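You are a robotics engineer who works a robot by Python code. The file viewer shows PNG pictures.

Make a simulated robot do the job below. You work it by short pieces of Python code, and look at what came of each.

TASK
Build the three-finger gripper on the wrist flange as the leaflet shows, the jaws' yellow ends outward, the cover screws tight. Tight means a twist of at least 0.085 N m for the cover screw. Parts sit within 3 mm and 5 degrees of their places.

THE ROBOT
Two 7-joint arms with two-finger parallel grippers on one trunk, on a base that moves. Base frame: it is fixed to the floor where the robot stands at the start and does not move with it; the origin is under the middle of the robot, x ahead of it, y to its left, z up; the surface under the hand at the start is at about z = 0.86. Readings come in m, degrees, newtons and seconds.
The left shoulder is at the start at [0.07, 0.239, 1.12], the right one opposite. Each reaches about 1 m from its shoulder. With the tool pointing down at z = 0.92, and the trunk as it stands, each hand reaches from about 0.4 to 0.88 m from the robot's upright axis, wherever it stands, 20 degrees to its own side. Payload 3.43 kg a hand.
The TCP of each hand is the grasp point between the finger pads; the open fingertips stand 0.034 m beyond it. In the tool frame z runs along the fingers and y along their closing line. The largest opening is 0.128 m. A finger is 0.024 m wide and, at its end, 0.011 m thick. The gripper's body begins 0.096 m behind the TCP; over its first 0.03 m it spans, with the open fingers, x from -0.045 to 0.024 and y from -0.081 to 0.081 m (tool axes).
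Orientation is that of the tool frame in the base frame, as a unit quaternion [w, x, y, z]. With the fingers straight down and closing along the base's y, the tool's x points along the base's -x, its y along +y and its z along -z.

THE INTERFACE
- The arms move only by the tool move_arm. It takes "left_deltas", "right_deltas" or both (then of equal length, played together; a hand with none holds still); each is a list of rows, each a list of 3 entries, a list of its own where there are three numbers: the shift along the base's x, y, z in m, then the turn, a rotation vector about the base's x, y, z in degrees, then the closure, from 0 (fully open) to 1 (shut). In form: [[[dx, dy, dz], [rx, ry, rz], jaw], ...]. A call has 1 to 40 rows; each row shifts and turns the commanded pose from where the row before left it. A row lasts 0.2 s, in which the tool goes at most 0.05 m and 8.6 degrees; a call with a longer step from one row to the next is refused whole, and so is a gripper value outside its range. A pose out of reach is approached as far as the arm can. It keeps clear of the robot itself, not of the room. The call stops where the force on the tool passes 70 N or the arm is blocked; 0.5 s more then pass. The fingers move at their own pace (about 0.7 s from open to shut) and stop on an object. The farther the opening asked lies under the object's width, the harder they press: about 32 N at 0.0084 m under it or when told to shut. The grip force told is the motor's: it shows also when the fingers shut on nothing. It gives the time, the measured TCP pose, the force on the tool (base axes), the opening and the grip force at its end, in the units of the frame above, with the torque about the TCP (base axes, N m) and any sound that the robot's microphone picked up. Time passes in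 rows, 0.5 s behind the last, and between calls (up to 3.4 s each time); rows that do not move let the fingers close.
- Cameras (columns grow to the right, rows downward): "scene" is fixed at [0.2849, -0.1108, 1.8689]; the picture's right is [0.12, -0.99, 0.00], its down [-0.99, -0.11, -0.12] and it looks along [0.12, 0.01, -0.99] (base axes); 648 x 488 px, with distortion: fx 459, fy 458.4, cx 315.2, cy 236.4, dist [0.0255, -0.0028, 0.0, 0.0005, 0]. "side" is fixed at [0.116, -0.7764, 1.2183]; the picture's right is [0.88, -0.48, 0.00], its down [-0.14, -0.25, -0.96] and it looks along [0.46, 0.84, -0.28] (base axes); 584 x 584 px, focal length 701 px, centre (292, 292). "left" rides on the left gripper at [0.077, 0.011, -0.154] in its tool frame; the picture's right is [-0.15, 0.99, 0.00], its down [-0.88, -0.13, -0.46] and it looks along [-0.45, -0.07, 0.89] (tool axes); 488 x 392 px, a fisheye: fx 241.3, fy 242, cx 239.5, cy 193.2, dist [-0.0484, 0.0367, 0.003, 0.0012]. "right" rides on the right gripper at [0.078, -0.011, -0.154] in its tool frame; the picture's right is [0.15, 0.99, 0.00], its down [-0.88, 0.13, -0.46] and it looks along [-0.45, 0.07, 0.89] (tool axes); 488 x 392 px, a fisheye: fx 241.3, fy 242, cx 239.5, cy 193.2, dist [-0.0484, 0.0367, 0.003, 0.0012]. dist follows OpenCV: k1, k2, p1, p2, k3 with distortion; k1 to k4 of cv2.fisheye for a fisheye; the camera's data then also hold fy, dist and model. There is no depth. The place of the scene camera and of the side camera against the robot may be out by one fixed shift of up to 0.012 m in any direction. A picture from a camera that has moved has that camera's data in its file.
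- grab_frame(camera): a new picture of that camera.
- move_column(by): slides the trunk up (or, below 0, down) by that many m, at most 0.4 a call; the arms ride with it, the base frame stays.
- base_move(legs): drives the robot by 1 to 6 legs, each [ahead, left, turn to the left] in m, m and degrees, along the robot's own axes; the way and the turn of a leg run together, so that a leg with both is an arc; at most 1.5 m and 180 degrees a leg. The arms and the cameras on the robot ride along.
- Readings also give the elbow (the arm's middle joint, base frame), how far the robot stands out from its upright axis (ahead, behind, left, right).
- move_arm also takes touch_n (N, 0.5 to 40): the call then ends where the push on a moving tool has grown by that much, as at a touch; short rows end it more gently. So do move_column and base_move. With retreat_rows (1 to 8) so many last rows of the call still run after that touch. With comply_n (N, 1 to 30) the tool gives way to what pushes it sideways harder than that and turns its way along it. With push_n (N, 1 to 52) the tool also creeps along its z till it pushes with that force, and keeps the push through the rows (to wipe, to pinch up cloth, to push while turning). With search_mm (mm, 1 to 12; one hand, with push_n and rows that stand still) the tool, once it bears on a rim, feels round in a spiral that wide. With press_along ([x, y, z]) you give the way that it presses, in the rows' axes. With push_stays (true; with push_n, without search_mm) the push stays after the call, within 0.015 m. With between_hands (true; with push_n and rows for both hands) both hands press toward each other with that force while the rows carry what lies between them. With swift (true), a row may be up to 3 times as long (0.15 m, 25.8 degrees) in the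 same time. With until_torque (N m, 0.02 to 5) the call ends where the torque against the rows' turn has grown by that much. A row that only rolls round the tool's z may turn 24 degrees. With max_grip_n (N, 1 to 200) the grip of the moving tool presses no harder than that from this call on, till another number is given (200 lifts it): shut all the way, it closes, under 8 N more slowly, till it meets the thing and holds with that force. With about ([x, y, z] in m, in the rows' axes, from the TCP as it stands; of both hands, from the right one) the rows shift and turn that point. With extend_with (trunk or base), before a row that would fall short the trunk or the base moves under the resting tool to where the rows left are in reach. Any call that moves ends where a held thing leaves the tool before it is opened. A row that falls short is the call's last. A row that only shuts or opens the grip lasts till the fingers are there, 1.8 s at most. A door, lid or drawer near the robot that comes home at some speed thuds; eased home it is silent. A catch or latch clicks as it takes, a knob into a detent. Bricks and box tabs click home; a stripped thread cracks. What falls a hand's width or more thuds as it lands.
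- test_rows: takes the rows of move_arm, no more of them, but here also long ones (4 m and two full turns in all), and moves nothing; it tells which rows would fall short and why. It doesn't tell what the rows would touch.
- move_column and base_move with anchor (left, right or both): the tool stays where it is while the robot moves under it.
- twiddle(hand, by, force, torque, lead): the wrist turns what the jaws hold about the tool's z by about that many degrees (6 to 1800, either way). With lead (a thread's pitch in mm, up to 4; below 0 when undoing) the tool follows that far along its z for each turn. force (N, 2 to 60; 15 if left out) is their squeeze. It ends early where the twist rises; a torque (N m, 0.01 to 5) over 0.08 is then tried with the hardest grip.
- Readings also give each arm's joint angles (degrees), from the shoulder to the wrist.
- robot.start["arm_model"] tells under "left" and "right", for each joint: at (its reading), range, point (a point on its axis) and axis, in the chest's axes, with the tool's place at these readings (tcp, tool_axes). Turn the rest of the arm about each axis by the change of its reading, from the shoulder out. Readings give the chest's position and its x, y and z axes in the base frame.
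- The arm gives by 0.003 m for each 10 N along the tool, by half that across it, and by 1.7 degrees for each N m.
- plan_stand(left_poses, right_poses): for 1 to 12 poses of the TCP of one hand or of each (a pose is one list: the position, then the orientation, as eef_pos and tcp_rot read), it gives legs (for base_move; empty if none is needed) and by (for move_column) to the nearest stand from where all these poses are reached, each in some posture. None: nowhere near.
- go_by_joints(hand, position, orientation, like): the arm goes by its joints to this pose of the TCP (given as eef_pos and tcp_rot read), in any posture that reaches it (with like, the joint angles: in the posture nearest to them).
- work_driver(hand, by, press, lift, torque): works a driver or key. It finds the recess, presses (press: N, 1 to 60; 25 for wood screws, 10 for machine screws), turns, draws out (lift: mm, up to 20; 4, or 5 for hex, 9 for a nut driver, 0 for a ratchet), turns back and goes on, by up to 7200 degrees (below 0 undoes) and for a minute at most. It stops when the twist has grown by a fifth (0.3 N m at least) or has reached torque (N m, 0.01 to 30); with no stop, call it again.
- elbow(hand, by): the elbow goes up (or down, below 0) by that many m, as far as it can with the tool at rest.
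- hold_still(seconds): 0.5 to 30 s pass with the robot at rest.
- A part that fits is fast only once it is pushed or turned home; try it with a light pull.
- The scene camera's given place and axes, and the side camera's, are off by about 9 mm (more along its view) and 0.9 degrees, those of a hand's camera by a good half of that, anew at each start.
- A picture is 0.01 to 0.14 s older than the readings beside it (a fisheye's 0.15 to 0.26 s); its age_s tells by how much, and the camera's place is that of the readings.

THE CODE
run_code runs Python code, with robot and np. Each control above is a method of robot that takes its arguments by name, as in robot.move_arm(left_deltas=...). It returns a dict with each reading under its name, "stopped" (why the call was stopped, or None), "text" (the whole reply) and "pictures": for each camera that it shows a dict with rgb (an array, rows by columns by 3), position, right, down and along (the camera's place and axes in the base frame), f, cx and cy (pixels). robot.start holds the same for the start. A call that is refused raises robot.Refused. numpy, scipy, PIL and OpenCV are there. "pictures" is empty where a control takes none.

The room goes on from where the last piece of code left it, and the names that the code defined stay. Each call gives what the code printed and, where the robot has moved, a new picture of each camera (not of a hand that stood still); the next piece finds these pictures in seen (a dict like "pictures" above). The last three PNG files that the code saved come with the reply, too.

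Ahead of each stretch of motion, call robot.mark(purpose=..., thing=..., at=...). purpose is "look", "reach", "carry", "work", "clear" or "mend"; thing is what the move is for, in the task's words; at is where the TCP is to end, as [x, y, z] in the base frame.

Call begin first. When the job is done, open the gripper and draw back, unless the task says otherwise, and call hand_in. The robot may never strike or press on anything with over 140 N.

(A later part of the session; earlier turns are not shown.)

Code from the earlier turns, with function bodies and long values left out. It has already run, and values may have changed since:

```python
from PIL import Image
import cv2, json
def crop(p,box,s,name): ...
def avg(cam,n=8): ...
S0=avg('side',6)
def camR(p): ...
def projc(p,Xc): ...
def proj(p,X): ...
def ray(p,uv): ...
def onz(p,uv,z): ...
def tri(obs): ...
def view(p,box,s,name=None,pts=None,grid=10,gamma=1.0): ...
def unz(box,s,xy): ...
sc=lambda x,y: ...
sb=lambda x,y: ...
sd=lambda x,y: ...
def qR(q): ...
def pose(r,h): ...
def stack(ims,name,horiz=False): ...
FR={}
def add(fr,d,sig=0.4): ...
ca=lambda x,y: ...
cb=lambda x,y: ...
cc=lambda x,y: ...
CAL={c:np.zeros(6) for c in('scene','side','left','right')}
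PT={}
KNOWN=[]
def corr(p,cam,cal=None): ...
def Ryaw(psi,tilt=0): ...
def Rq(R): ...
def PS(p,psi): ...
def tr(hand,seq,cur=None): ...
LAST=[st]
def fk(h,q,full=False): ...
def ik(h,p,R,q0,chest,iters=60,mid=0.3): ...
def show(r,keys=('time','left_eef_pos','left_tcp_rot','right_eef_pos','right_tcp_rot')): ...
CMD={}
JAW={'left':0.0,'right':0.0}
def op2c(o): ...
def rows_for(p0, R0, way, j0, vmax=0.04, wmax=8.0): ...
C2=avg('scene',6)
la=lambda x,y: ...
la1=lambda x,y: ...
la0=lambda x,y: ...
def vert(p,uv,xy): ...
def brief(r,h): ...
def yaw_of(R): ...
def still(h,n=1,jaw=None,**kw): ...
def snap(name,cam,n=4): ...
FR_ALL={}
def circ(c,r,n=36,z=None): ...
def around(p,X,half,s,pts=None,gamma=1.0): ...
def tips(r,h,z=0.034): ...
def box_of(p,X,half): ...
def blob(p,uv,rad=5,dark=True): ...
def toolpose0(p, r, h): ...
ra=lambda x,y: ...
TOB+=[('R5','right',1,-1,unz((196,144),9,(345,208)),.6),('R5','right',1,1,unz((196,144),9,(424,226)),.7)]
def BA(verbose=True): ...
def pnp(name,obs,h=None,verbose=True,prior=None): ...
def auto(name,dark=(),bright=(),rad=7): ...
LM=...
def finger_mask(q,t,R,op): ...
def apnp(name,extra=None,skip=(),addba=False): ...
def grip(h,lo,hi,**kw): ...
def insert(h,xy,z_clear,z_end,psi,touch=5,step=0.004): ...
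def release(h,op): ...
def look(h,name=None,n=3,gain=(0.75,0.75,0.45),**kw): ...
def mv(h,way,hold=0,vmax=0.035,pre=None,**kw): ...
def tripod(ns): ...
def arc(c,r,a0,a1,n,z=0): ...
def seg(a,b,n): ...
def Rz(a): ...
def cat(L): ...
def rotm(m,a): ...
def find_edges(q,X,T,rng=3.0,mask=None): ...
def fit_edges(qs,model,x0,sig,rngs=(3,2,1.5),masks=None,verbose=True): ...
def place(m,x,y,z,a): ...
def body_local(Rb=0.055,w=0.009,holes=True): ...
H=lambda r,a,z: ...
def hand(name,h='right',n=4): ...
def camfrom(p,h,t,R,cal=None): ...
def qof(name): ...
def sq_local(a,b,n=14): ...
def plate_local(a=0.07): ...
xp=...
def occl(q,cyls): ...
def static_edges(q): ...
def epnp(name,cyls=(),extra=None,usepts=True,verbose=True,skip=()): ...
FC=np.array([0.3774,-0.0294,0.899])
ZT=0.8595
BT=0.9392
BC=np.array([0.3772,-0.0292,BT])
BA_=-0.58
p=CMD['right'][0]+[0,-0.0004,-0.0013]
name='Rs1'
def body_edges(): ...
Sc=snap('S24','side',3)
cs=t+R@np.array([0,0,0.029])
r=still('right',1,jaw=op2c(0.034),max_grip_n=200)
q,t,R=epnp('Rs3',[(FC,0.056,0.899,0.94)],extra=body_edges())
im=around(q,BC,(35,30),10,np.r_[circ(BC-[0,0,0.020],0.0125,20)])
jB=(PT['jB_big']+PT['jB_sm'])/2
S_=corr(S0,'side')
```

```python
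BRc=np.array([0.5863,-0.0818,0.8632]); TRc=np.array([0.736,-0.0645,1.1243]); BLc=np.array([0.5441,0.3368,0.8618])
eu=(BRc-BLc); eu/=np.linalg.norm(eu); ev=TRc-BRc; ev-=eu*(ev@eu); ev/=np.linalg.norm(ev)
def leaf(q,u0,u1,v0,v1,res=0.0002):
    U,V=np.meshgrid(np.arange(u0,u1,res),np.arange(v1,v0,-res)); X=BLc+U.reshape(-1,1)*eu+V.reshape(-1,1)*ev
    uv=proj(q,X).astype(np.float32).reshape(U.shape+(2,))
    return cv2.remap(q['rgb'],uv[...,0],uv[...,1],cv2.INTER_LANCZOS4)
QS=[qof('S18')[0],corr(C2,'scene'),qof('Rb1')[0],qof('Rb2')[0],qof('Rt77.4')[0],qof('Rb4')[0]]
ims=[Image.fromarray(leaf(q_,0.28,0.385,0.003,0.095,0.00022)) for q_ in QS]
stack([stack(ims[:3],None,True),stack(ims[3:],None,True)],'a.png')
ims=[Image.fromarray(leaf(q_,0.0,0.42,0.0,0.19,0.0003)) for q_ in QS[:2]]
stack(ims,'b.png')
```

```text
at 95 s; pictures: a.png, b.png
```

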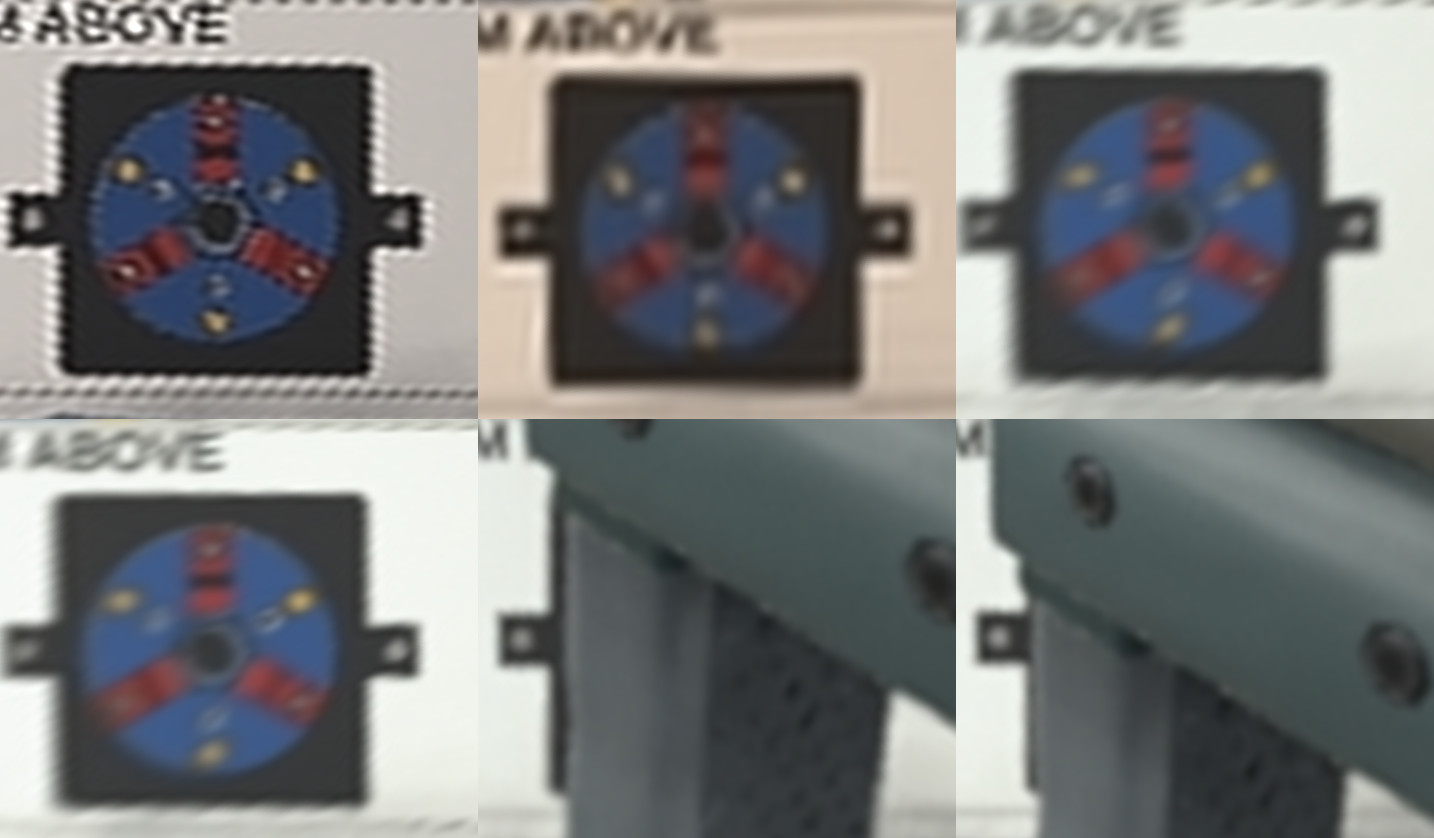

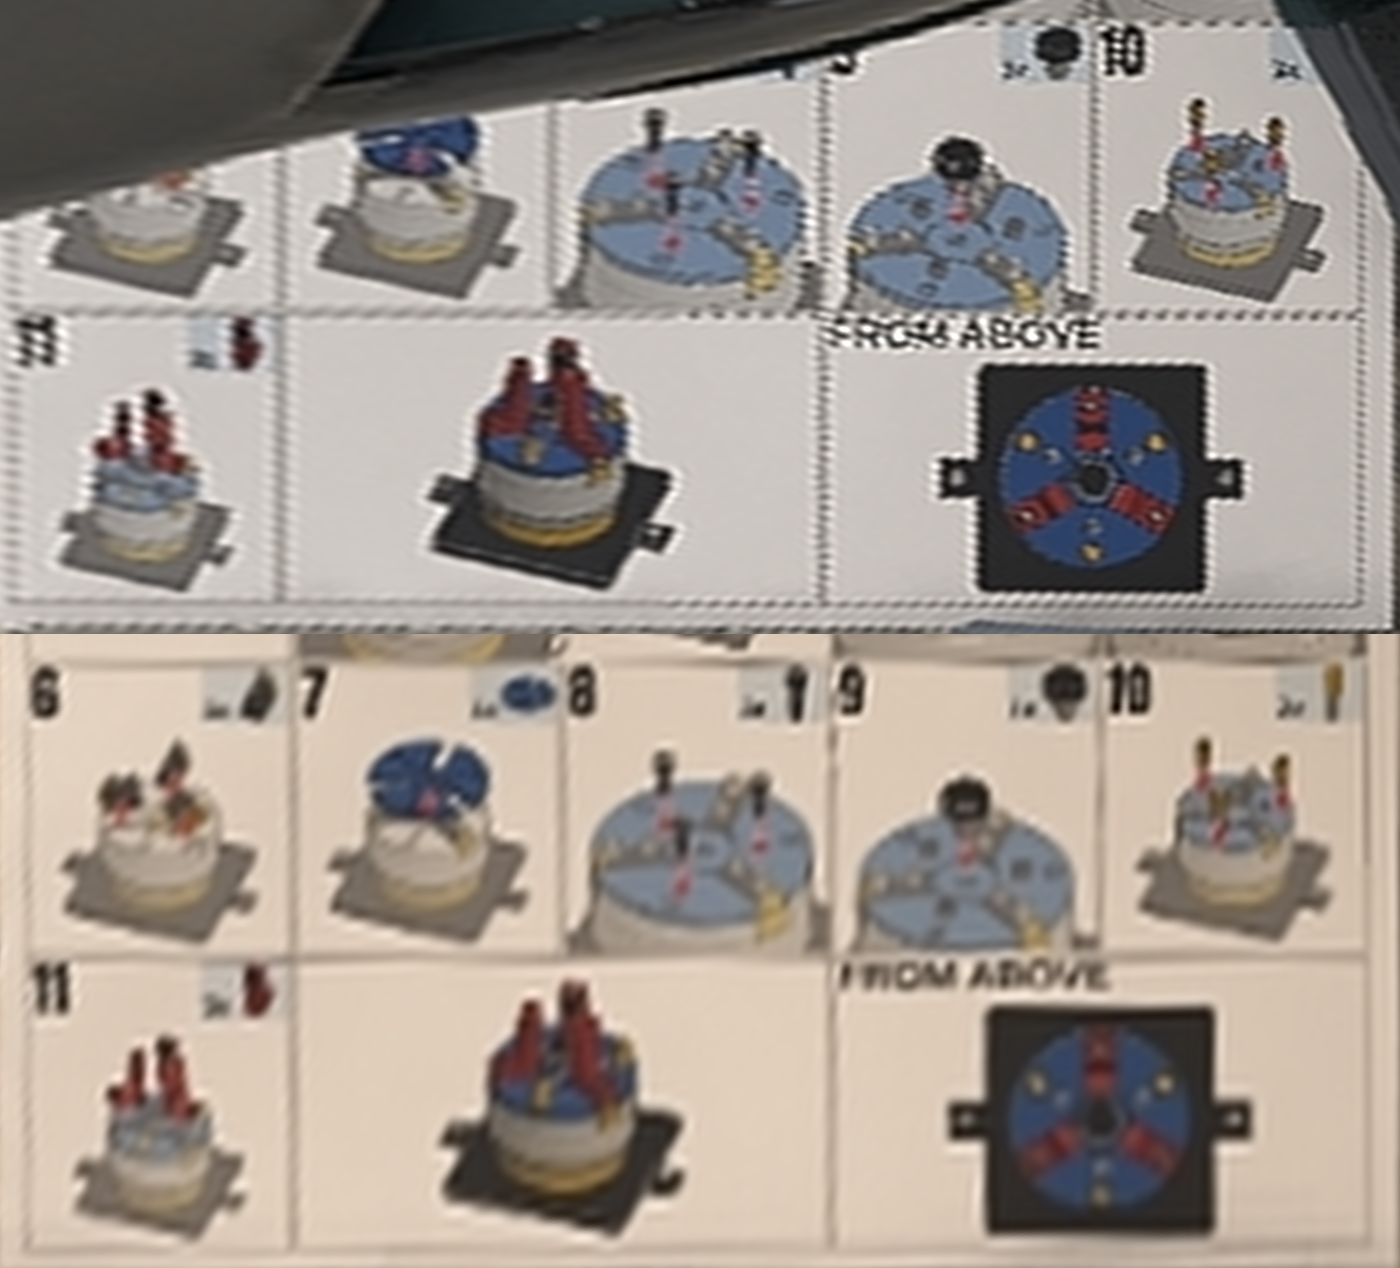

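```python
def boxw(u0,u1,w,z0,z1,n=8):
    L=[]
    for z in(z0,z1):
        for s in(-1,1): L.append(seg((u0,s*w,z),(u1,s*w,z),n))
        for u in(u0,u1): L.append(seg((u,-w,z),(u,w,z),4))
    for u in(u0,u1):
        for s in(-1,1): L.append(seg((u,s*w,z0),(u,s*w,z1),4))
    return cat(L)
def jaw_wire():
    return cat([boxw(-0.027,0.009,0.009,0,0.013),boxw(-0.025,0.008,0.0065,0.013,0.022),arc((0,0),0.004,0,330,12,0.032),arc((-0.018,0),0.003,0,330,12,0.032)])
def jpose(n):
    b,s=PT[n+'_big'],PT[n+'_sm']; a=np.degrees(np.arctan2(*(b-s)[[1,0]])); return [b[0],b[1],ZT+0.0003,a]
JP={n:jpose(n) for n in('jA','jB','jC')}; print(JP)
S_=corr(S0,'side')
def W(n): return place(jaw_wire(),*JP[n])[0]
c_=lambda n: W(n).mean(0)
stack([around(S_,c_('jB'),(30,32),11,W('jB'),gamma=0.55),around(S_,c_('jA'),(22,22),16,W('jA'),gamma=0.55)],'a.png',True)
stack([around(qof('Rt87.5')[0],c_('jB'),(25,30),12,W('jB'),gamma=0.6),around(qof('Rt39.3')[0],c_('jB'),(25,30),12,W('jB'),gamma=0.6)],'b.png',True)
```

```text
{'jA': [np.float64(0.4846015609983799), np.float64(-0.015210038672016868), 0.8598, np.float64(100.35999425021902)], 'jB': [np.float64(0.39428636564516956), np.float64(-0.3226578308614197), 0.8598, np.float64(14.3632727098833)], 'jC': [np.float64(0.4720615839939849), np.float64(0.3389960731899593), 0.8598, np.float64(-76.60848324450947)]}
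at 95 s; pictures: a.png, b.png
```

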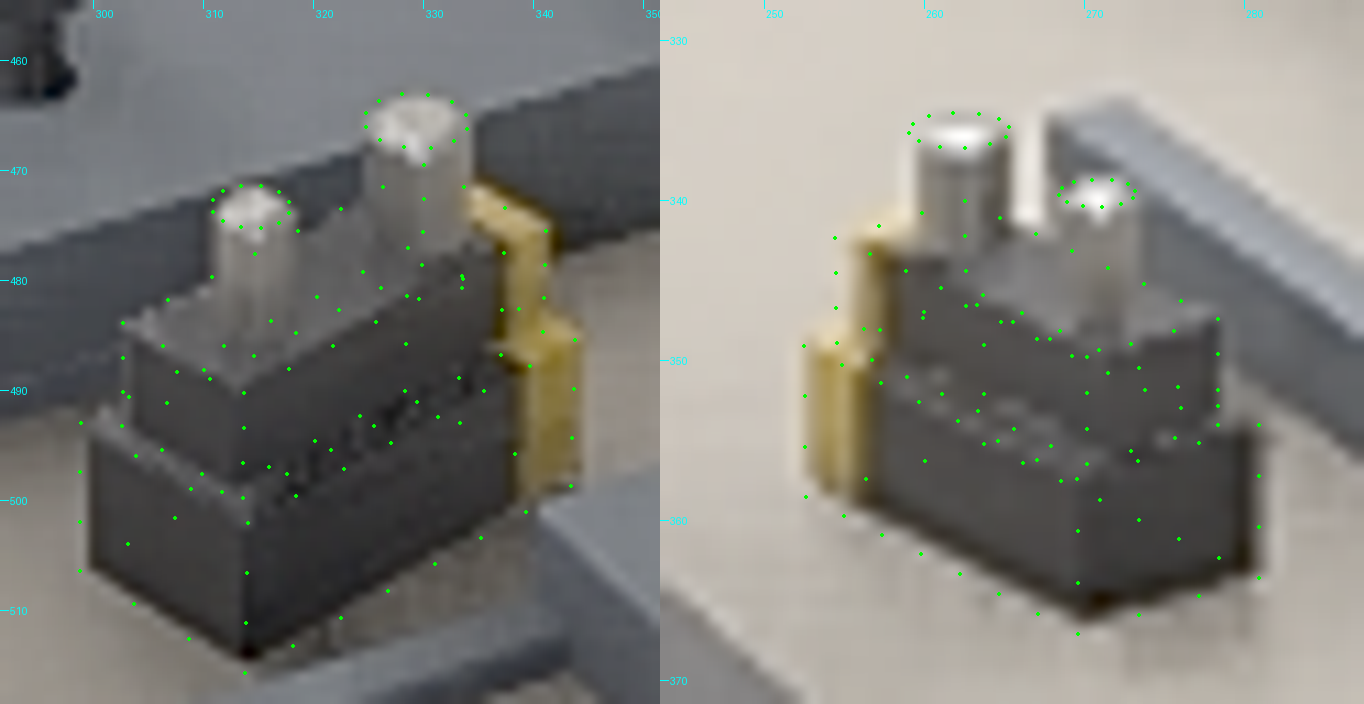

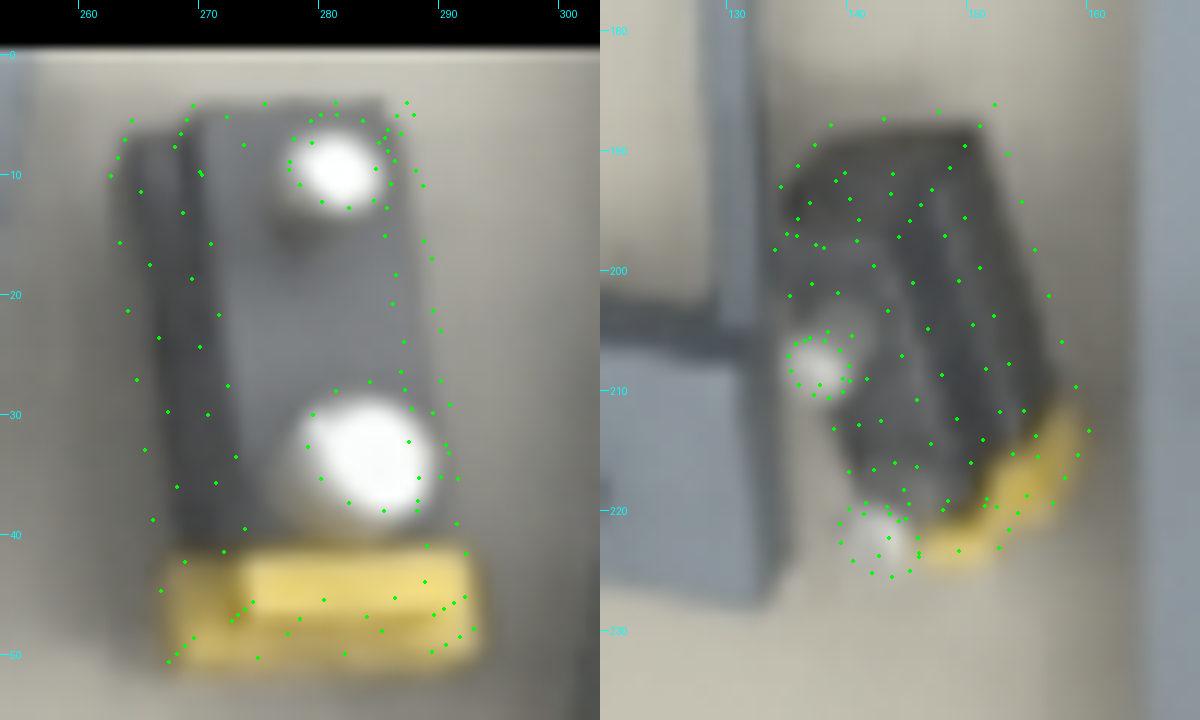

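```python
def mv2(wl,wr,hold=0,vmax=0.035,**kw):
    out={}
    for h,way in(('left',wl),('right',wr)):
        out[h]=rows_for(*CMD[h],way,JAW[h],vmax=vmax)
    n=max(len(o[0]) for o in out.values())+hold
    rows={h:o[0]+[[[0,0,0],[0,0,0],float(o[1])]]*(n-len(o[0])) for h,o in out.items()}
    r=robot.move_arm(left_deltas=rows['left'],right_deltas=rows['right'],**kw); LAST[0]=r
    for h,way in(('left',wl),('right',wr)):
        JAW[h]=out[h][1]; brief(r,h); w=way[-1]; CMD[h]=[np.array(w[0],float),w[1] if not np.isscalar(w[1]) else Ryaw(w[1])]
        print('   meas-cmd mm',np.round((pose(r,h)[0]-CMD[h][0])*1e3,1))
        if r['stopped']: CMD[h]=list(pose(r,h))
    return r
ZT=0.860
CMD['left']=[np.array([0.4212,0.2418,1.1005]),Ryaw(0)]
pi_=PT['piston']; p=CMD['right'][0]
robot.mark(purpose='reach',thing='piston (left hand; the right hand clears toward its jaw)',at=[float(pi_[0]),float(pi_[1]),0.9085])
r=mv2([((0.465,0.195,1.0),0,op2c(0.04)),((pi_[0],pi_[1],0.955),0,op2c(0.034)),((pi_[0],pi_[1],0.93),0,None,0.02)],
      [(p+[0,0,0.02],0,None),((0.38,-0.08,1.03),3,None),((0.386,-0.325,1.06),14.4,op2c(0.022))],hold=1)
q,t,R=hand('Lp1','left',6); Sc=snap('S25','side',3); Cc=snap('C25','scene',5)
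view(q,(20,0,400,260),3.7,'a.png',pts=proj(q,np.r_[[PT[n] for n in PT if n[:2] in('cv','cs','co','jA','jC','f1','f2','ta','pi')],tips(r,'left'),body_edges()[0]]))
stack([around(Sc,pi_+[0,0,0.01],(30,30),10,np.r_[tips(r,'left'),[pi_]]),around(Cc,BC,20,15,circ(BC-[0,0,0.02],0.0125,12))],'b.png',True)
```

```text
t=98.5 left p=[0.48   0.1784 0.9316] tipz=0.8976 yaw=-0.2 tilt=[0. 0.] F=[-0.1, -0.2, -0.2] T=[-0.02, 0.02, 0.01] open=0.0339 grip=0.0 q=[100, 37, -97, 103, -83, 87, -115] stop=None
   meas-cmd mm [ 0.1 -1.5  1.6]
t=98.5 right p=[ 0.3859 -0.3233  1.0617] tipz=1.0277 yaw=14.2 tilt=[0.1  0.13] F=[0.6, -0.5, -0.6] T=[-0.01, 0.01, -0.01] open=0.0221 grip=0.0 q=[108, 58, -84, 114, -72, 104, -135] stop=None
   meas-cmd mm [-0.1  1.7  1.7]
at 99 s; pictures: scene, right, left, side, a.png, b.png
```

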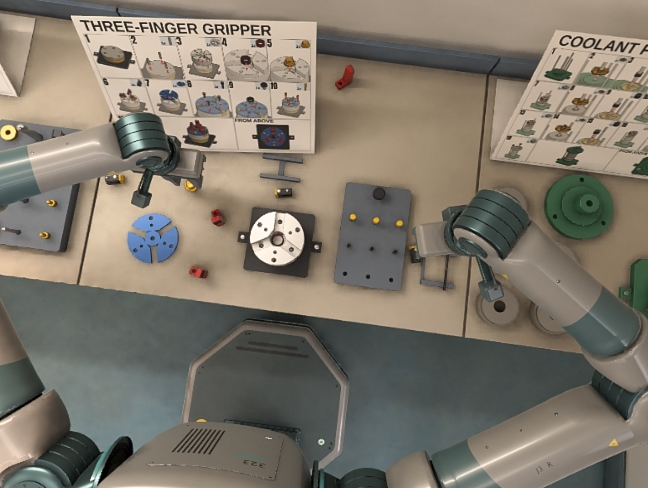

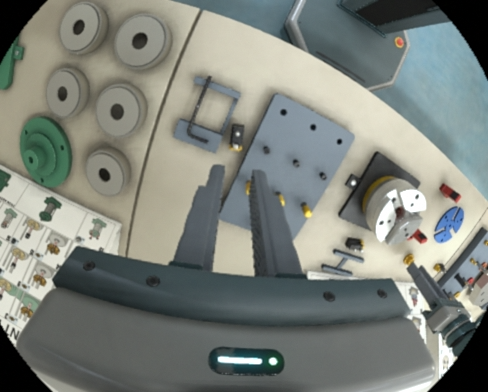

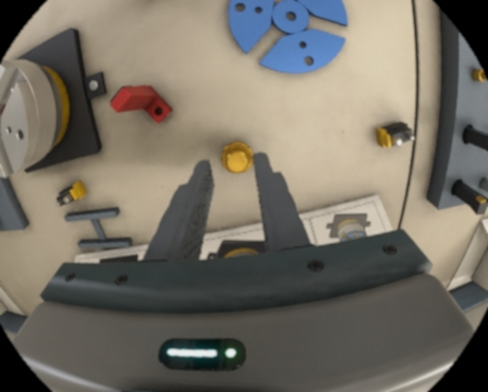

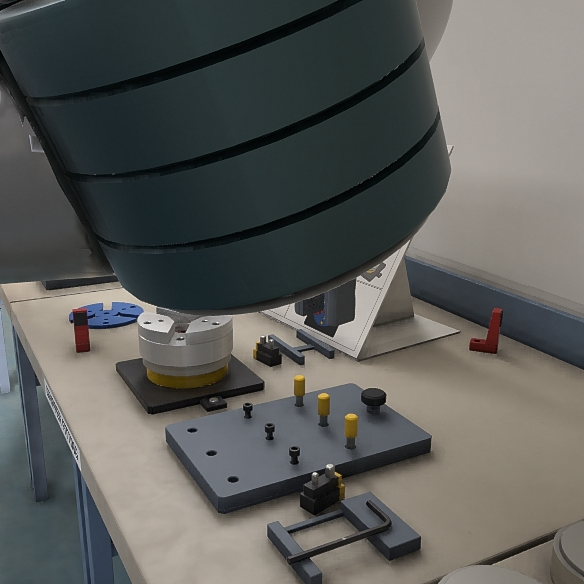

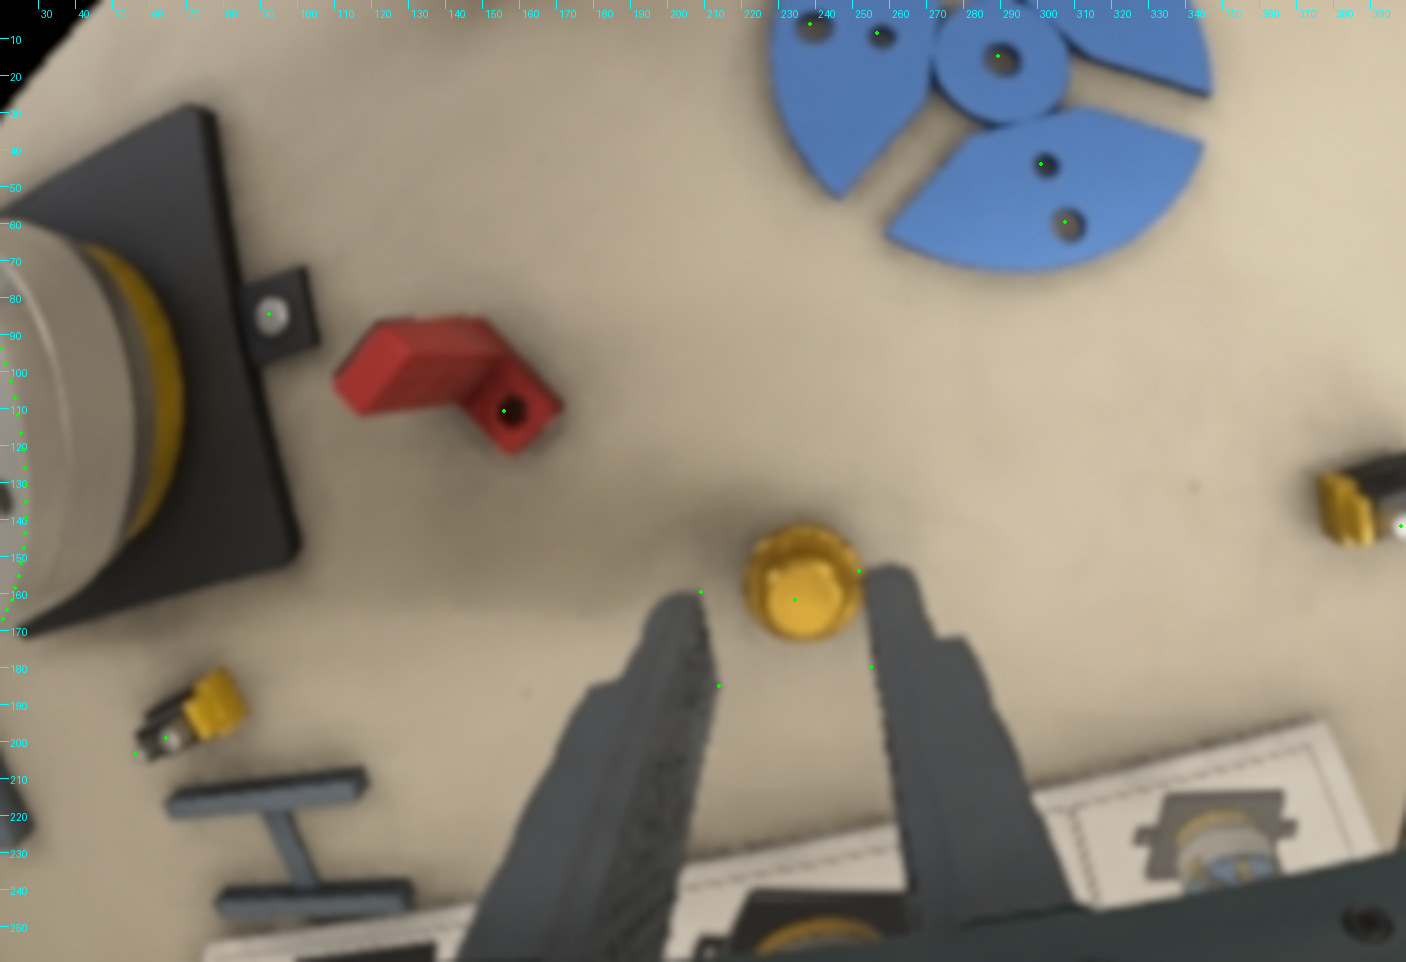

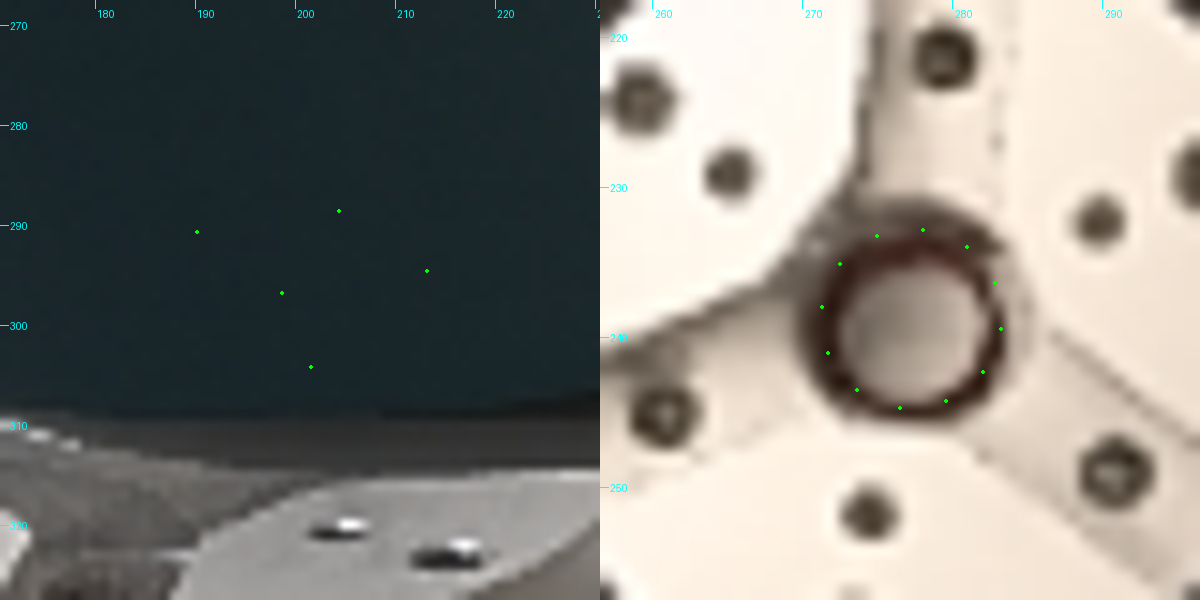

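```python
FR['Lp1']=FR_ALL['Lp1']; la=lambda x,y: unz((20,0),3.7,(x,y))
p_=FR['Lp1'][1]
o={'tabL':blob(p_,la(272,316),7,False),'cover':blob(p_,la(1003,59),8),'cv_far':blob(p_,la(1069,226),8),'cs_far':blob(p_,la(1046,165),6),'cs_R':blob(p_,la(882,36),6),'f1_h':blob(p_,la(512,411),6),'piston':la(804,601),'jA_big':la(171,739),'jC_big':la(1403,525)}
add('Lp1',o,0.35)
TOB+=[('Lp1','left',1,-1,la(698,594),.6),('Lp1','left',-1,-1,la(716,690),.7),('Lp1','left',1,1,la(862,569),.6)]
for f in('Rt43.8','Rt52.4','Rt65.0','Rt77.4','Rs1','Rb4'):
    c,pp,rr=FR_ALL[f]; q_,t_,R_=qof(f); m_=cv2.dilate(finger_mask(q_,t_,R_,rr['right_opening']),np.ones((11,11),np.uint8)); o={}
    for n,dk,rad in(('tabL',False,.0045),('tabR',False,.0045),('cover',True,.0045),('cv_far',True,.0045),('cv_L',True,.0045),('th1',True,.005))+((('fh_R',True,.0045),) if f in('Rt43.8','Rt52.4') else ()):
        uv=proj(q_,PT[n])[0]
        if not(12<uv[0]<475 and 12<uv[1]<380) or m_[int(uv[1]),int(uv[0])] or (n in('tabR','th1') and f in('Rt77.4','Rb4')): continue
        b=blob(pp,uv,int(round(rad*241/np.linalg.norm(PT[n]-q_['position'])*1.25+2)),dk)
        if np.linalg.norm(b-uv)<1.5: o[n]=b
    FR[f]=FR_ALL[f]; add(f,o,0.35)
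old={n:PT[n].copy() for n in PT}; oldcal={c:CAL[c].copy() for c in CAL}
KNOWN[:]=[('fh_L',2,0.8991,0.0003)]
BA(1); print({n:np.round((PT[n]-old[n])*1e3,1).tolist() for n in('fh_L','fh_R','fh_far','tabL','tabR','th1','cover','piston','jC_big','jB_big','scr1','y1')})
q,t,R=qof('Lp1'); print(t,PT['piston'])
xs=fit_edges(q,lambda x:cat([arc(x[:2],0.015,110,250,20,ZT+0.001),arc(x[:2],0.015,-70,70,20,ZT+0.006)]),PT['piston'][:2],[.002,.002],masks=finger_mask(q,t,R,0.034))
around(q,PT['piston'],25,14,np.r_[circ((*xs,ZT),0.015,20),circ((*xs,ZT+0.0065),0.015,20),circ((*xs,0.88),0.01,20)]).save('a.png')
```

```text
cost 70.4 n 713 pw [0.0116 0.001 ]
scene [0.9194 8.5422 0.3207] [-0.0946  0.4242 -0.3619] +- [3.3 4.7 1.2]
side [-8.8017 10.3366  9.0359] [-0.5302  0.3605 -0.116 ] +- [0.8 0.8 0.9]
left [4.9481 2.2856 3.807 ] [-0.1254  0.3217 -0.3625] +- [0.4 0.4 0.6]
right [ 1.7774 -3.8967 -2.7268] [0.059  0.1015 0.0877] +- [0.4 0.4 0.4]
  res S0 f1_h [-2.   0.3]
  res L0 ('left', -1, 1) [-1.3 -0.2]
  res R4 ('right', 1, 1) [ 1.1 -0.9]
  res S4 ('right', 1, 1) [ 1.1 -0.5]
  res R5 ('right', 1, 1) [ 0.7 -1.2]
{(0.0, 'right'): [0.2, 0.0, -0.1], (0.0, 'left'): [-0.2, 0.0, 0.3], (2.1, 'right'): [0.2, -0.2, -0.2], (2.1, 'left'): [0.1, 0.0, -0.2], (4.8, 'left'): [0.5, 0.3, 0.1], (11.9, 'right'): [-0.5, 0.8, 0.1], (13.2, 'right'): [0.1, -0.1, 0.2], (14.7, 'right'): [-0.2, -0.2, -0.0], (17.8, 'right'): [0.2, -0.4, -0.2], (98.5, 'left'): [-0.1, -0.7, 0.2], (43.8, 'right'): [-0.5, 0.5, 0.0], (52.4, 'right'): [-0.4, 0.4, 0.2], (65.0, 'right'): [0.3, -0.2, 0.1], (77.4, 'right'): [0.1, -0.2, 0.1], (92.5, 'right'): [-0.0, -0.1, -0.3], (81.5, 'right'): [0.1, -0.0, 0.0]}
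{'fh_L': [0.1, 0.5, -0.1], 'fh_R': [0.1, 0.5, -0.1], 'fh_far': [0.1, 0.5, -0.1], 'tabL': [0.4, 0.6, 0.2], 'tabR': [-0.2, 0.1, 0.2], 'th1': [0.2, -0.9, -2.3], 'cover': [0.1, 1.0, -0.2], 'piston': [0.5, 1.2, -0.3], 'jC_big': [0.1, 1.3, -0.2], 'jB_big': [0.0, 0.1, -0.2], 'scr1': [0.0, 0.2, -0.1], 'y1': [0.1, 0.2, -0.1]}
[0.4802 0.1778 0.9316] [0.4805 0.1811 0.8786]
fit [0.4803 0.1817] n 29 med res px 0.21
at 99 s; pictures: a.png
```

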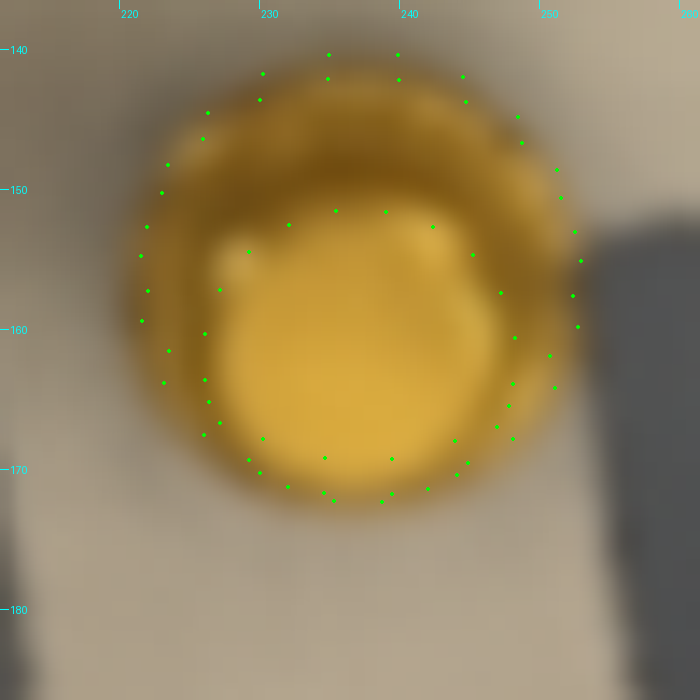

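```python
KNOWN.append(('th1',2,0.8756,0.0002))
PT['th1']=old['th1']+[0,0.0002,0]; PT['th2']=PT['th2']+[0,0.0002,0]; PT['th3']=PT['th3']+[0,0.0002,0]
sh=np.array([0.0001,0.0005,0]); FC=FC+sh; BC=BC+sh; xp[:3]+=sh
CMD['left'][0]+=np.array([.75,.75,.45])*(t-CMD['left'][0])
pi_=np.array([0.4805,0.1812,0.880])
r=mv('left',[((pi_[0],pi_[1],0.9195),0,None),((pi_[0],pi_[1],0.9085),0,None,0.006)])
LM['f1_h']=(True,0.004); LM['cs_far']=(True,0.003)
q,t,R=look('left',n=5); print(R.T@(pi_-t))
around(q,pi_,25,14,np.r_[circ((*pi_[:2],ZT),0.015,20),circ((*pi_[:2],ZT+0.0065),0.015,20),circ((*pi_[:2],0.88),0.01,20)]).save('a.png')
```

```text
t=99.5 left p=[0.479  0.1829 0.9103] tipz=0.8763 yaw=-0.2 tilt=[0. 0.] F=[0.3, 0.6, 0.0] T=[0.01, -0.02, 0.01] open=0.0339 grip=0.1 q=[98, 38, -98, 104, -85, 86, -115] stop=None
   meas-cmd mm [-1.5  1.7  1.8]
Lt99.5 true tcp [0.4794 0.1822 0.9094] yaw -0.32 vs cmd mm [-1.1  1.   0.9] res {'cv_far': [-0.3, 0.2], 'cs_far': [0.1, -0.1]}
[-0.0011 -0.001   0.0294]
at 100 s; pictures: scene, left, side, a.png
```

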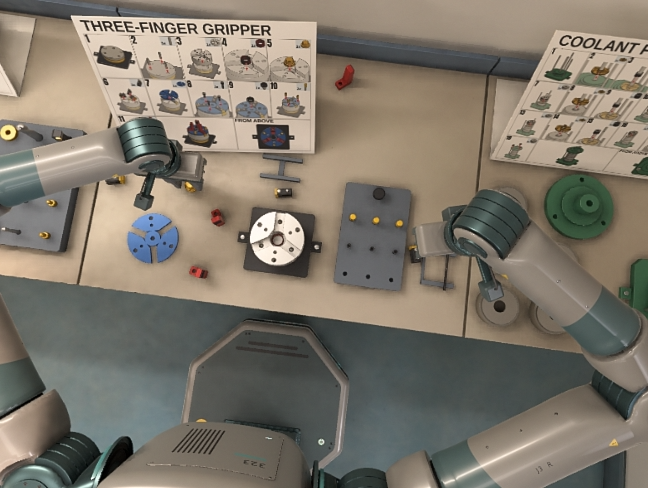

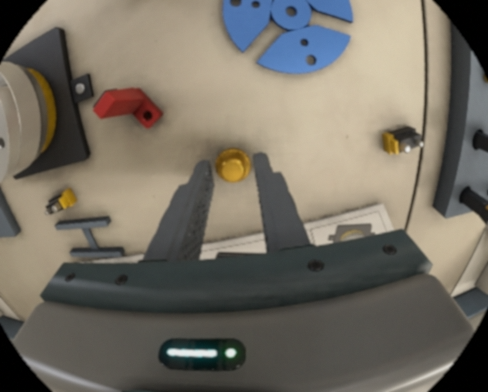

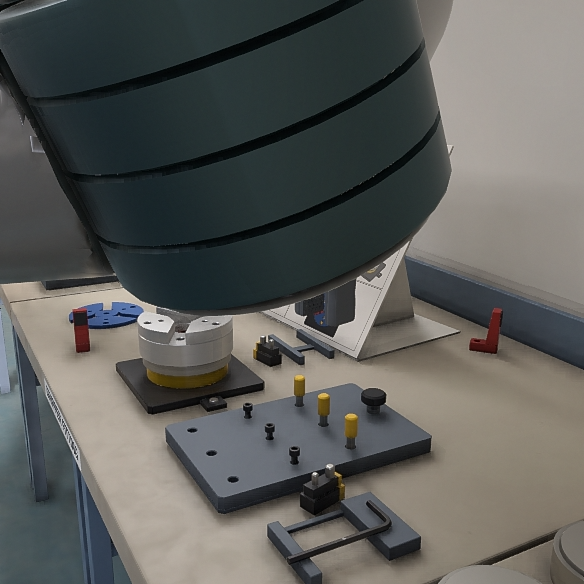

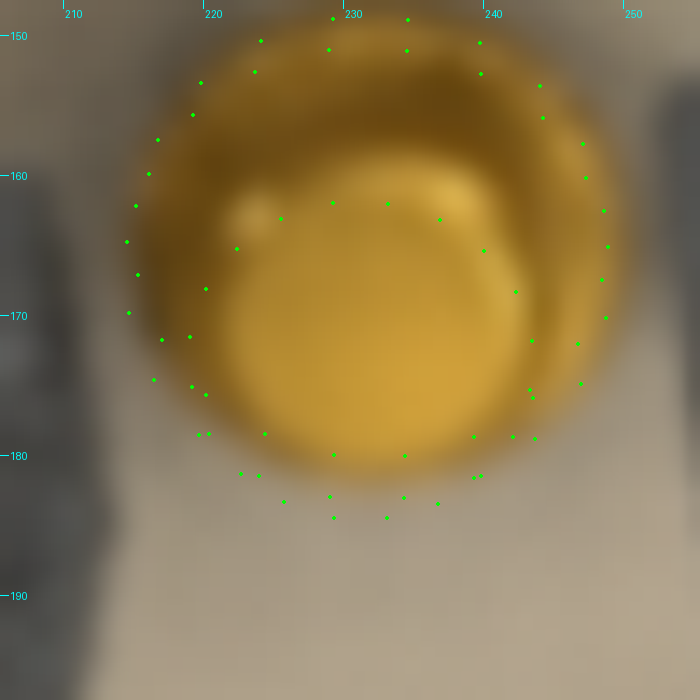

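```python
p=CMD['left'][0]+[0.0003,-0.0003,-0.0016]
r=mv('left',[(p,0,None)])
r=grip('left',0.016,0.022)
robot.mark(purpose='carry',thing='piston into the bore of the gripper body',at=[0.3773,-0.0287,0.974])
r=mv('left',[(p+[0,0,0.03],0,None,0.015),(p+[-0.012,-0.025,0.075],0,None),((0.42,0.06,1.005),0,None),((BC[0]+0.006,BC[1]+0.02,1.005),0,None),((BC[0],BC[1],0.994),0,None,0.015)],hold=1)
name='Lp3'; snap(name,'left',6)
q,t,R=epnp(name,[(FC,0.056,0.899,0.94)],extra=body_edges())
def piston_m(x,t,R):
    X,T=cat([arc(x[:2],0.015,-75,75,20,x[2]+0.019),arc(x[:2],0.01,115,245,14,x[2]+0.0005)]); return X@R.T+t,T@R.T
xs=fit_edges(q,lambda x:piston_m(x,t,R),[0,0,0.0285],[.002,.0007,.001]); 
stack([around(q,t+R@xs,(30,30),12,piston_m(xs,t,R)[0]),around(q,BC,(90,90),4,np.r_[body_edges()[0],static_edges(q)[0]])],'a.png',True)
```

```text
t=100.1 left p=[0.4804 0.1815 0.9076] tipz=0.8736 yaw=-0.2 tilt=[0. 0.] F=[-0.1, 0.7, -0.1] T=[-0.01, -0.02, 0.01] open=0.0339 grip=0.0 q=[98, 38, -98, 103, -85, 86, -115] stop=None
   meas-cmd mm [ 0.4 -0.1  0.3]
t=100.7 left p=[0.4803 0.1815 0.9075] tipz=0.8735 yaw=-0.2 tilt=[0. 0.] F=[0.5, -0.4, 1.2] T=[-0.05, -0.02, 0.01] open=0.0207 grip=31.9 q=[98, 38, -98, 103, -85, 86, -115] stop=None
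t=104.0 left p=[ 0.376  -0.0297  0.9944] tipz=0.9604 yaw=-0.1 tilt=[-0.11  0.  ] F=[0.5, -0.5, -0.2] T=[-0.02, 0.01, -0.02] open=0.0207 grip=32.1 q=[107, 14, -93, 107, -74, 86, -88] stop=None
   meas-cmd mm [-1.3 -1.   0.4]
Lp3 tcp [ 0.3772 -0.0293  0.9946] yaw -0.25 vs reading [ 0.9  0.  -0.1] vs cmd [-0.1 -0.6  0.6] edges 112 pts 9 med 0.19
fit [0.0007 0.0008 0.0267] n 27 med res px 0.18
at 104 s; pictures: scene, left, side, a.png
```

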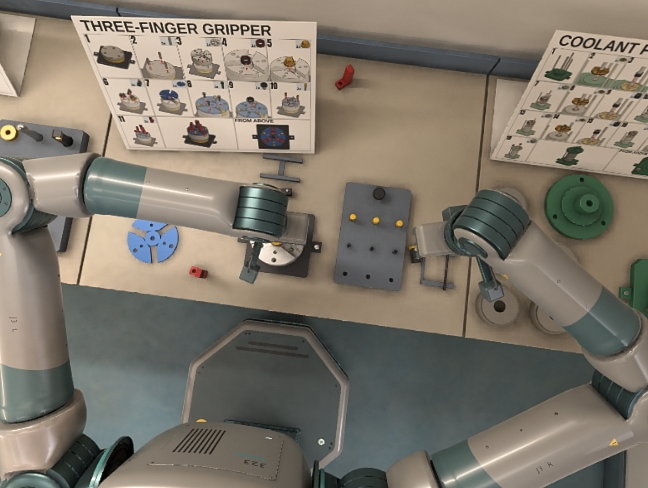

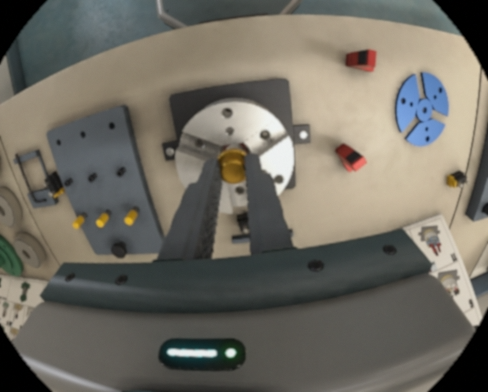

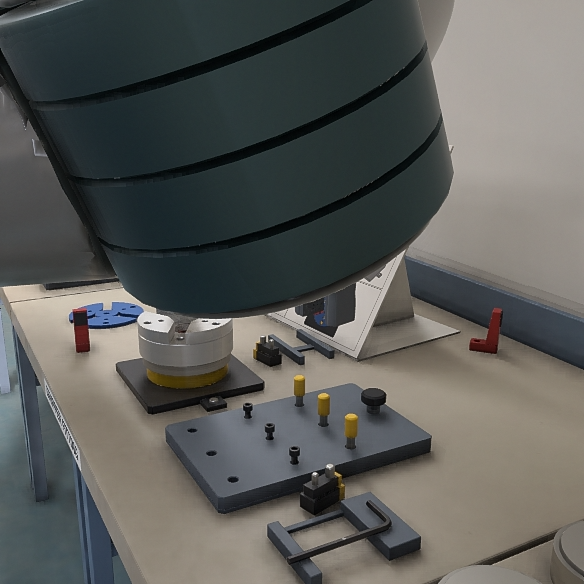

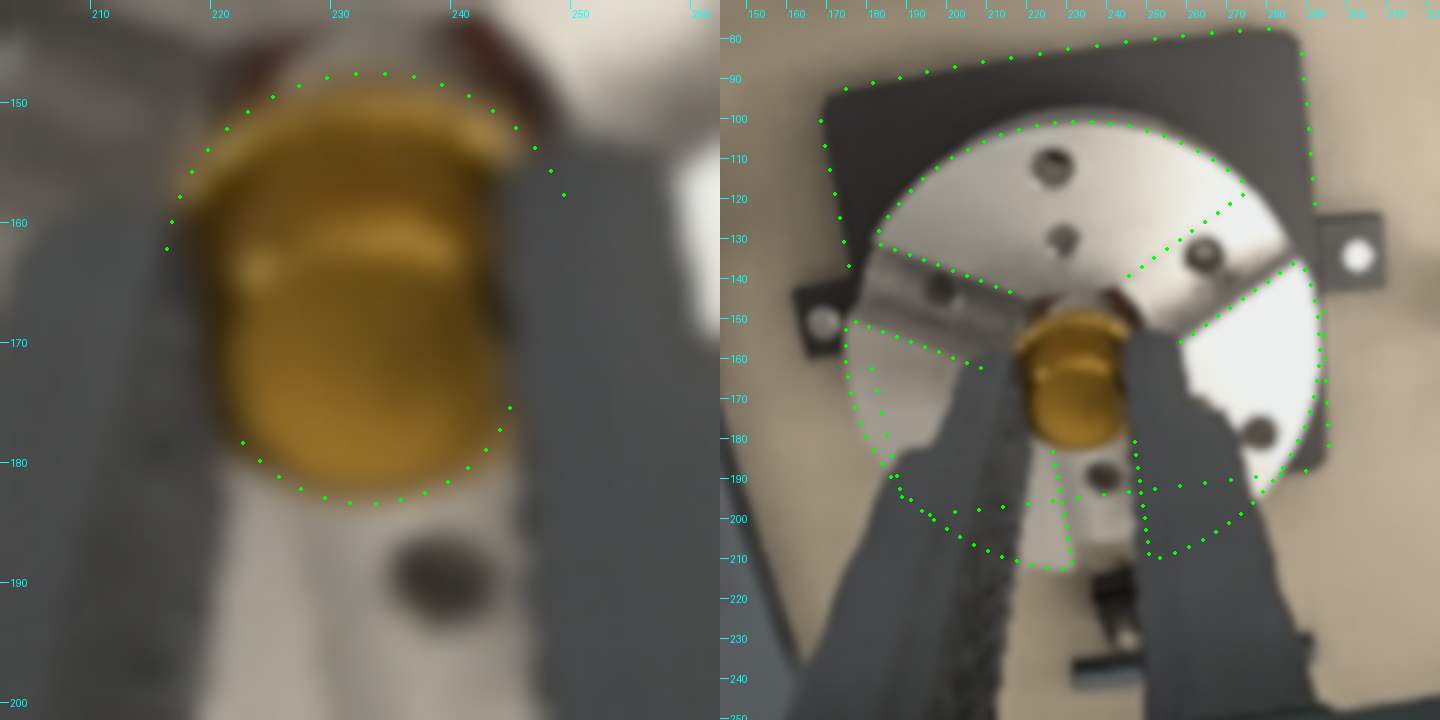

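```python
CMD['left'][0]+=np.array([.75,.75,.45])*(t-CMD['left'][0])
tg=BC+[0.0003,-0.0008,0]
r=mv('left',[((tg[0],tg[1],0.990),0,None),((tg[0],tg[1],0.969),0,None,0.003)],touch_n=4)
name='Lp4'; snap(name,'left',6)
q,t,R=epnp(name,[(FC,0.056,0.899,0.94)],extra=body_edges()); print('bore in tool',R.T@(BC-t))
xs=fit_edges(q,lambda x:piston_m(x,t,R),[0,0,0.0275],[.002,.0007,.0005]); 
stack([around(q,t+R@xs,(30,30),12,piston_m(xs,t,R)[0]),around(q,BC,(90,90),4,np.r_[body_edges()[0],static_edges(q)[0]])],'a.png',True)
```

```text
t=105.3 left p=[ 0.3782 -0.0296  0.9862] tipz=0.9522 yaw=-0.2 tilt=[-0.11  0.23] F=[-0.9, 0.0, -1.3] T=[0.04, 0.04, -0.01] open=0.0207 grip=32.2 q=[106, 14, -93, 107, -75, 86, -88] stop=stopped in row 4 (left hand): the force on the tool changed by as much as was asked; the commanded pose now lies on the row's line, as far along as the tool got
   stopped in row 4 (left hand): the force on the tool changed by as much as was asked; the commanded pose now lies on the row's line, as far along as the tool got
   meas-cmd mm [ 0.6 -0.1 17.2]
Lp4 tcp [ 0.3794 -0.0289  0.9856] yaw -0.28 vs reading [ 1.2 -0.  -0.5] vs cmd [ 1.8  0.6 -0.6] edges 114 pts 9 med 0.21
bore in tool [0.0018 0.0003 0.0464]
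fit [0.0004 0.0006 0.0274] n 28 med res px 0.18
at 105 s; pictures: scene, left, side, a.png
```

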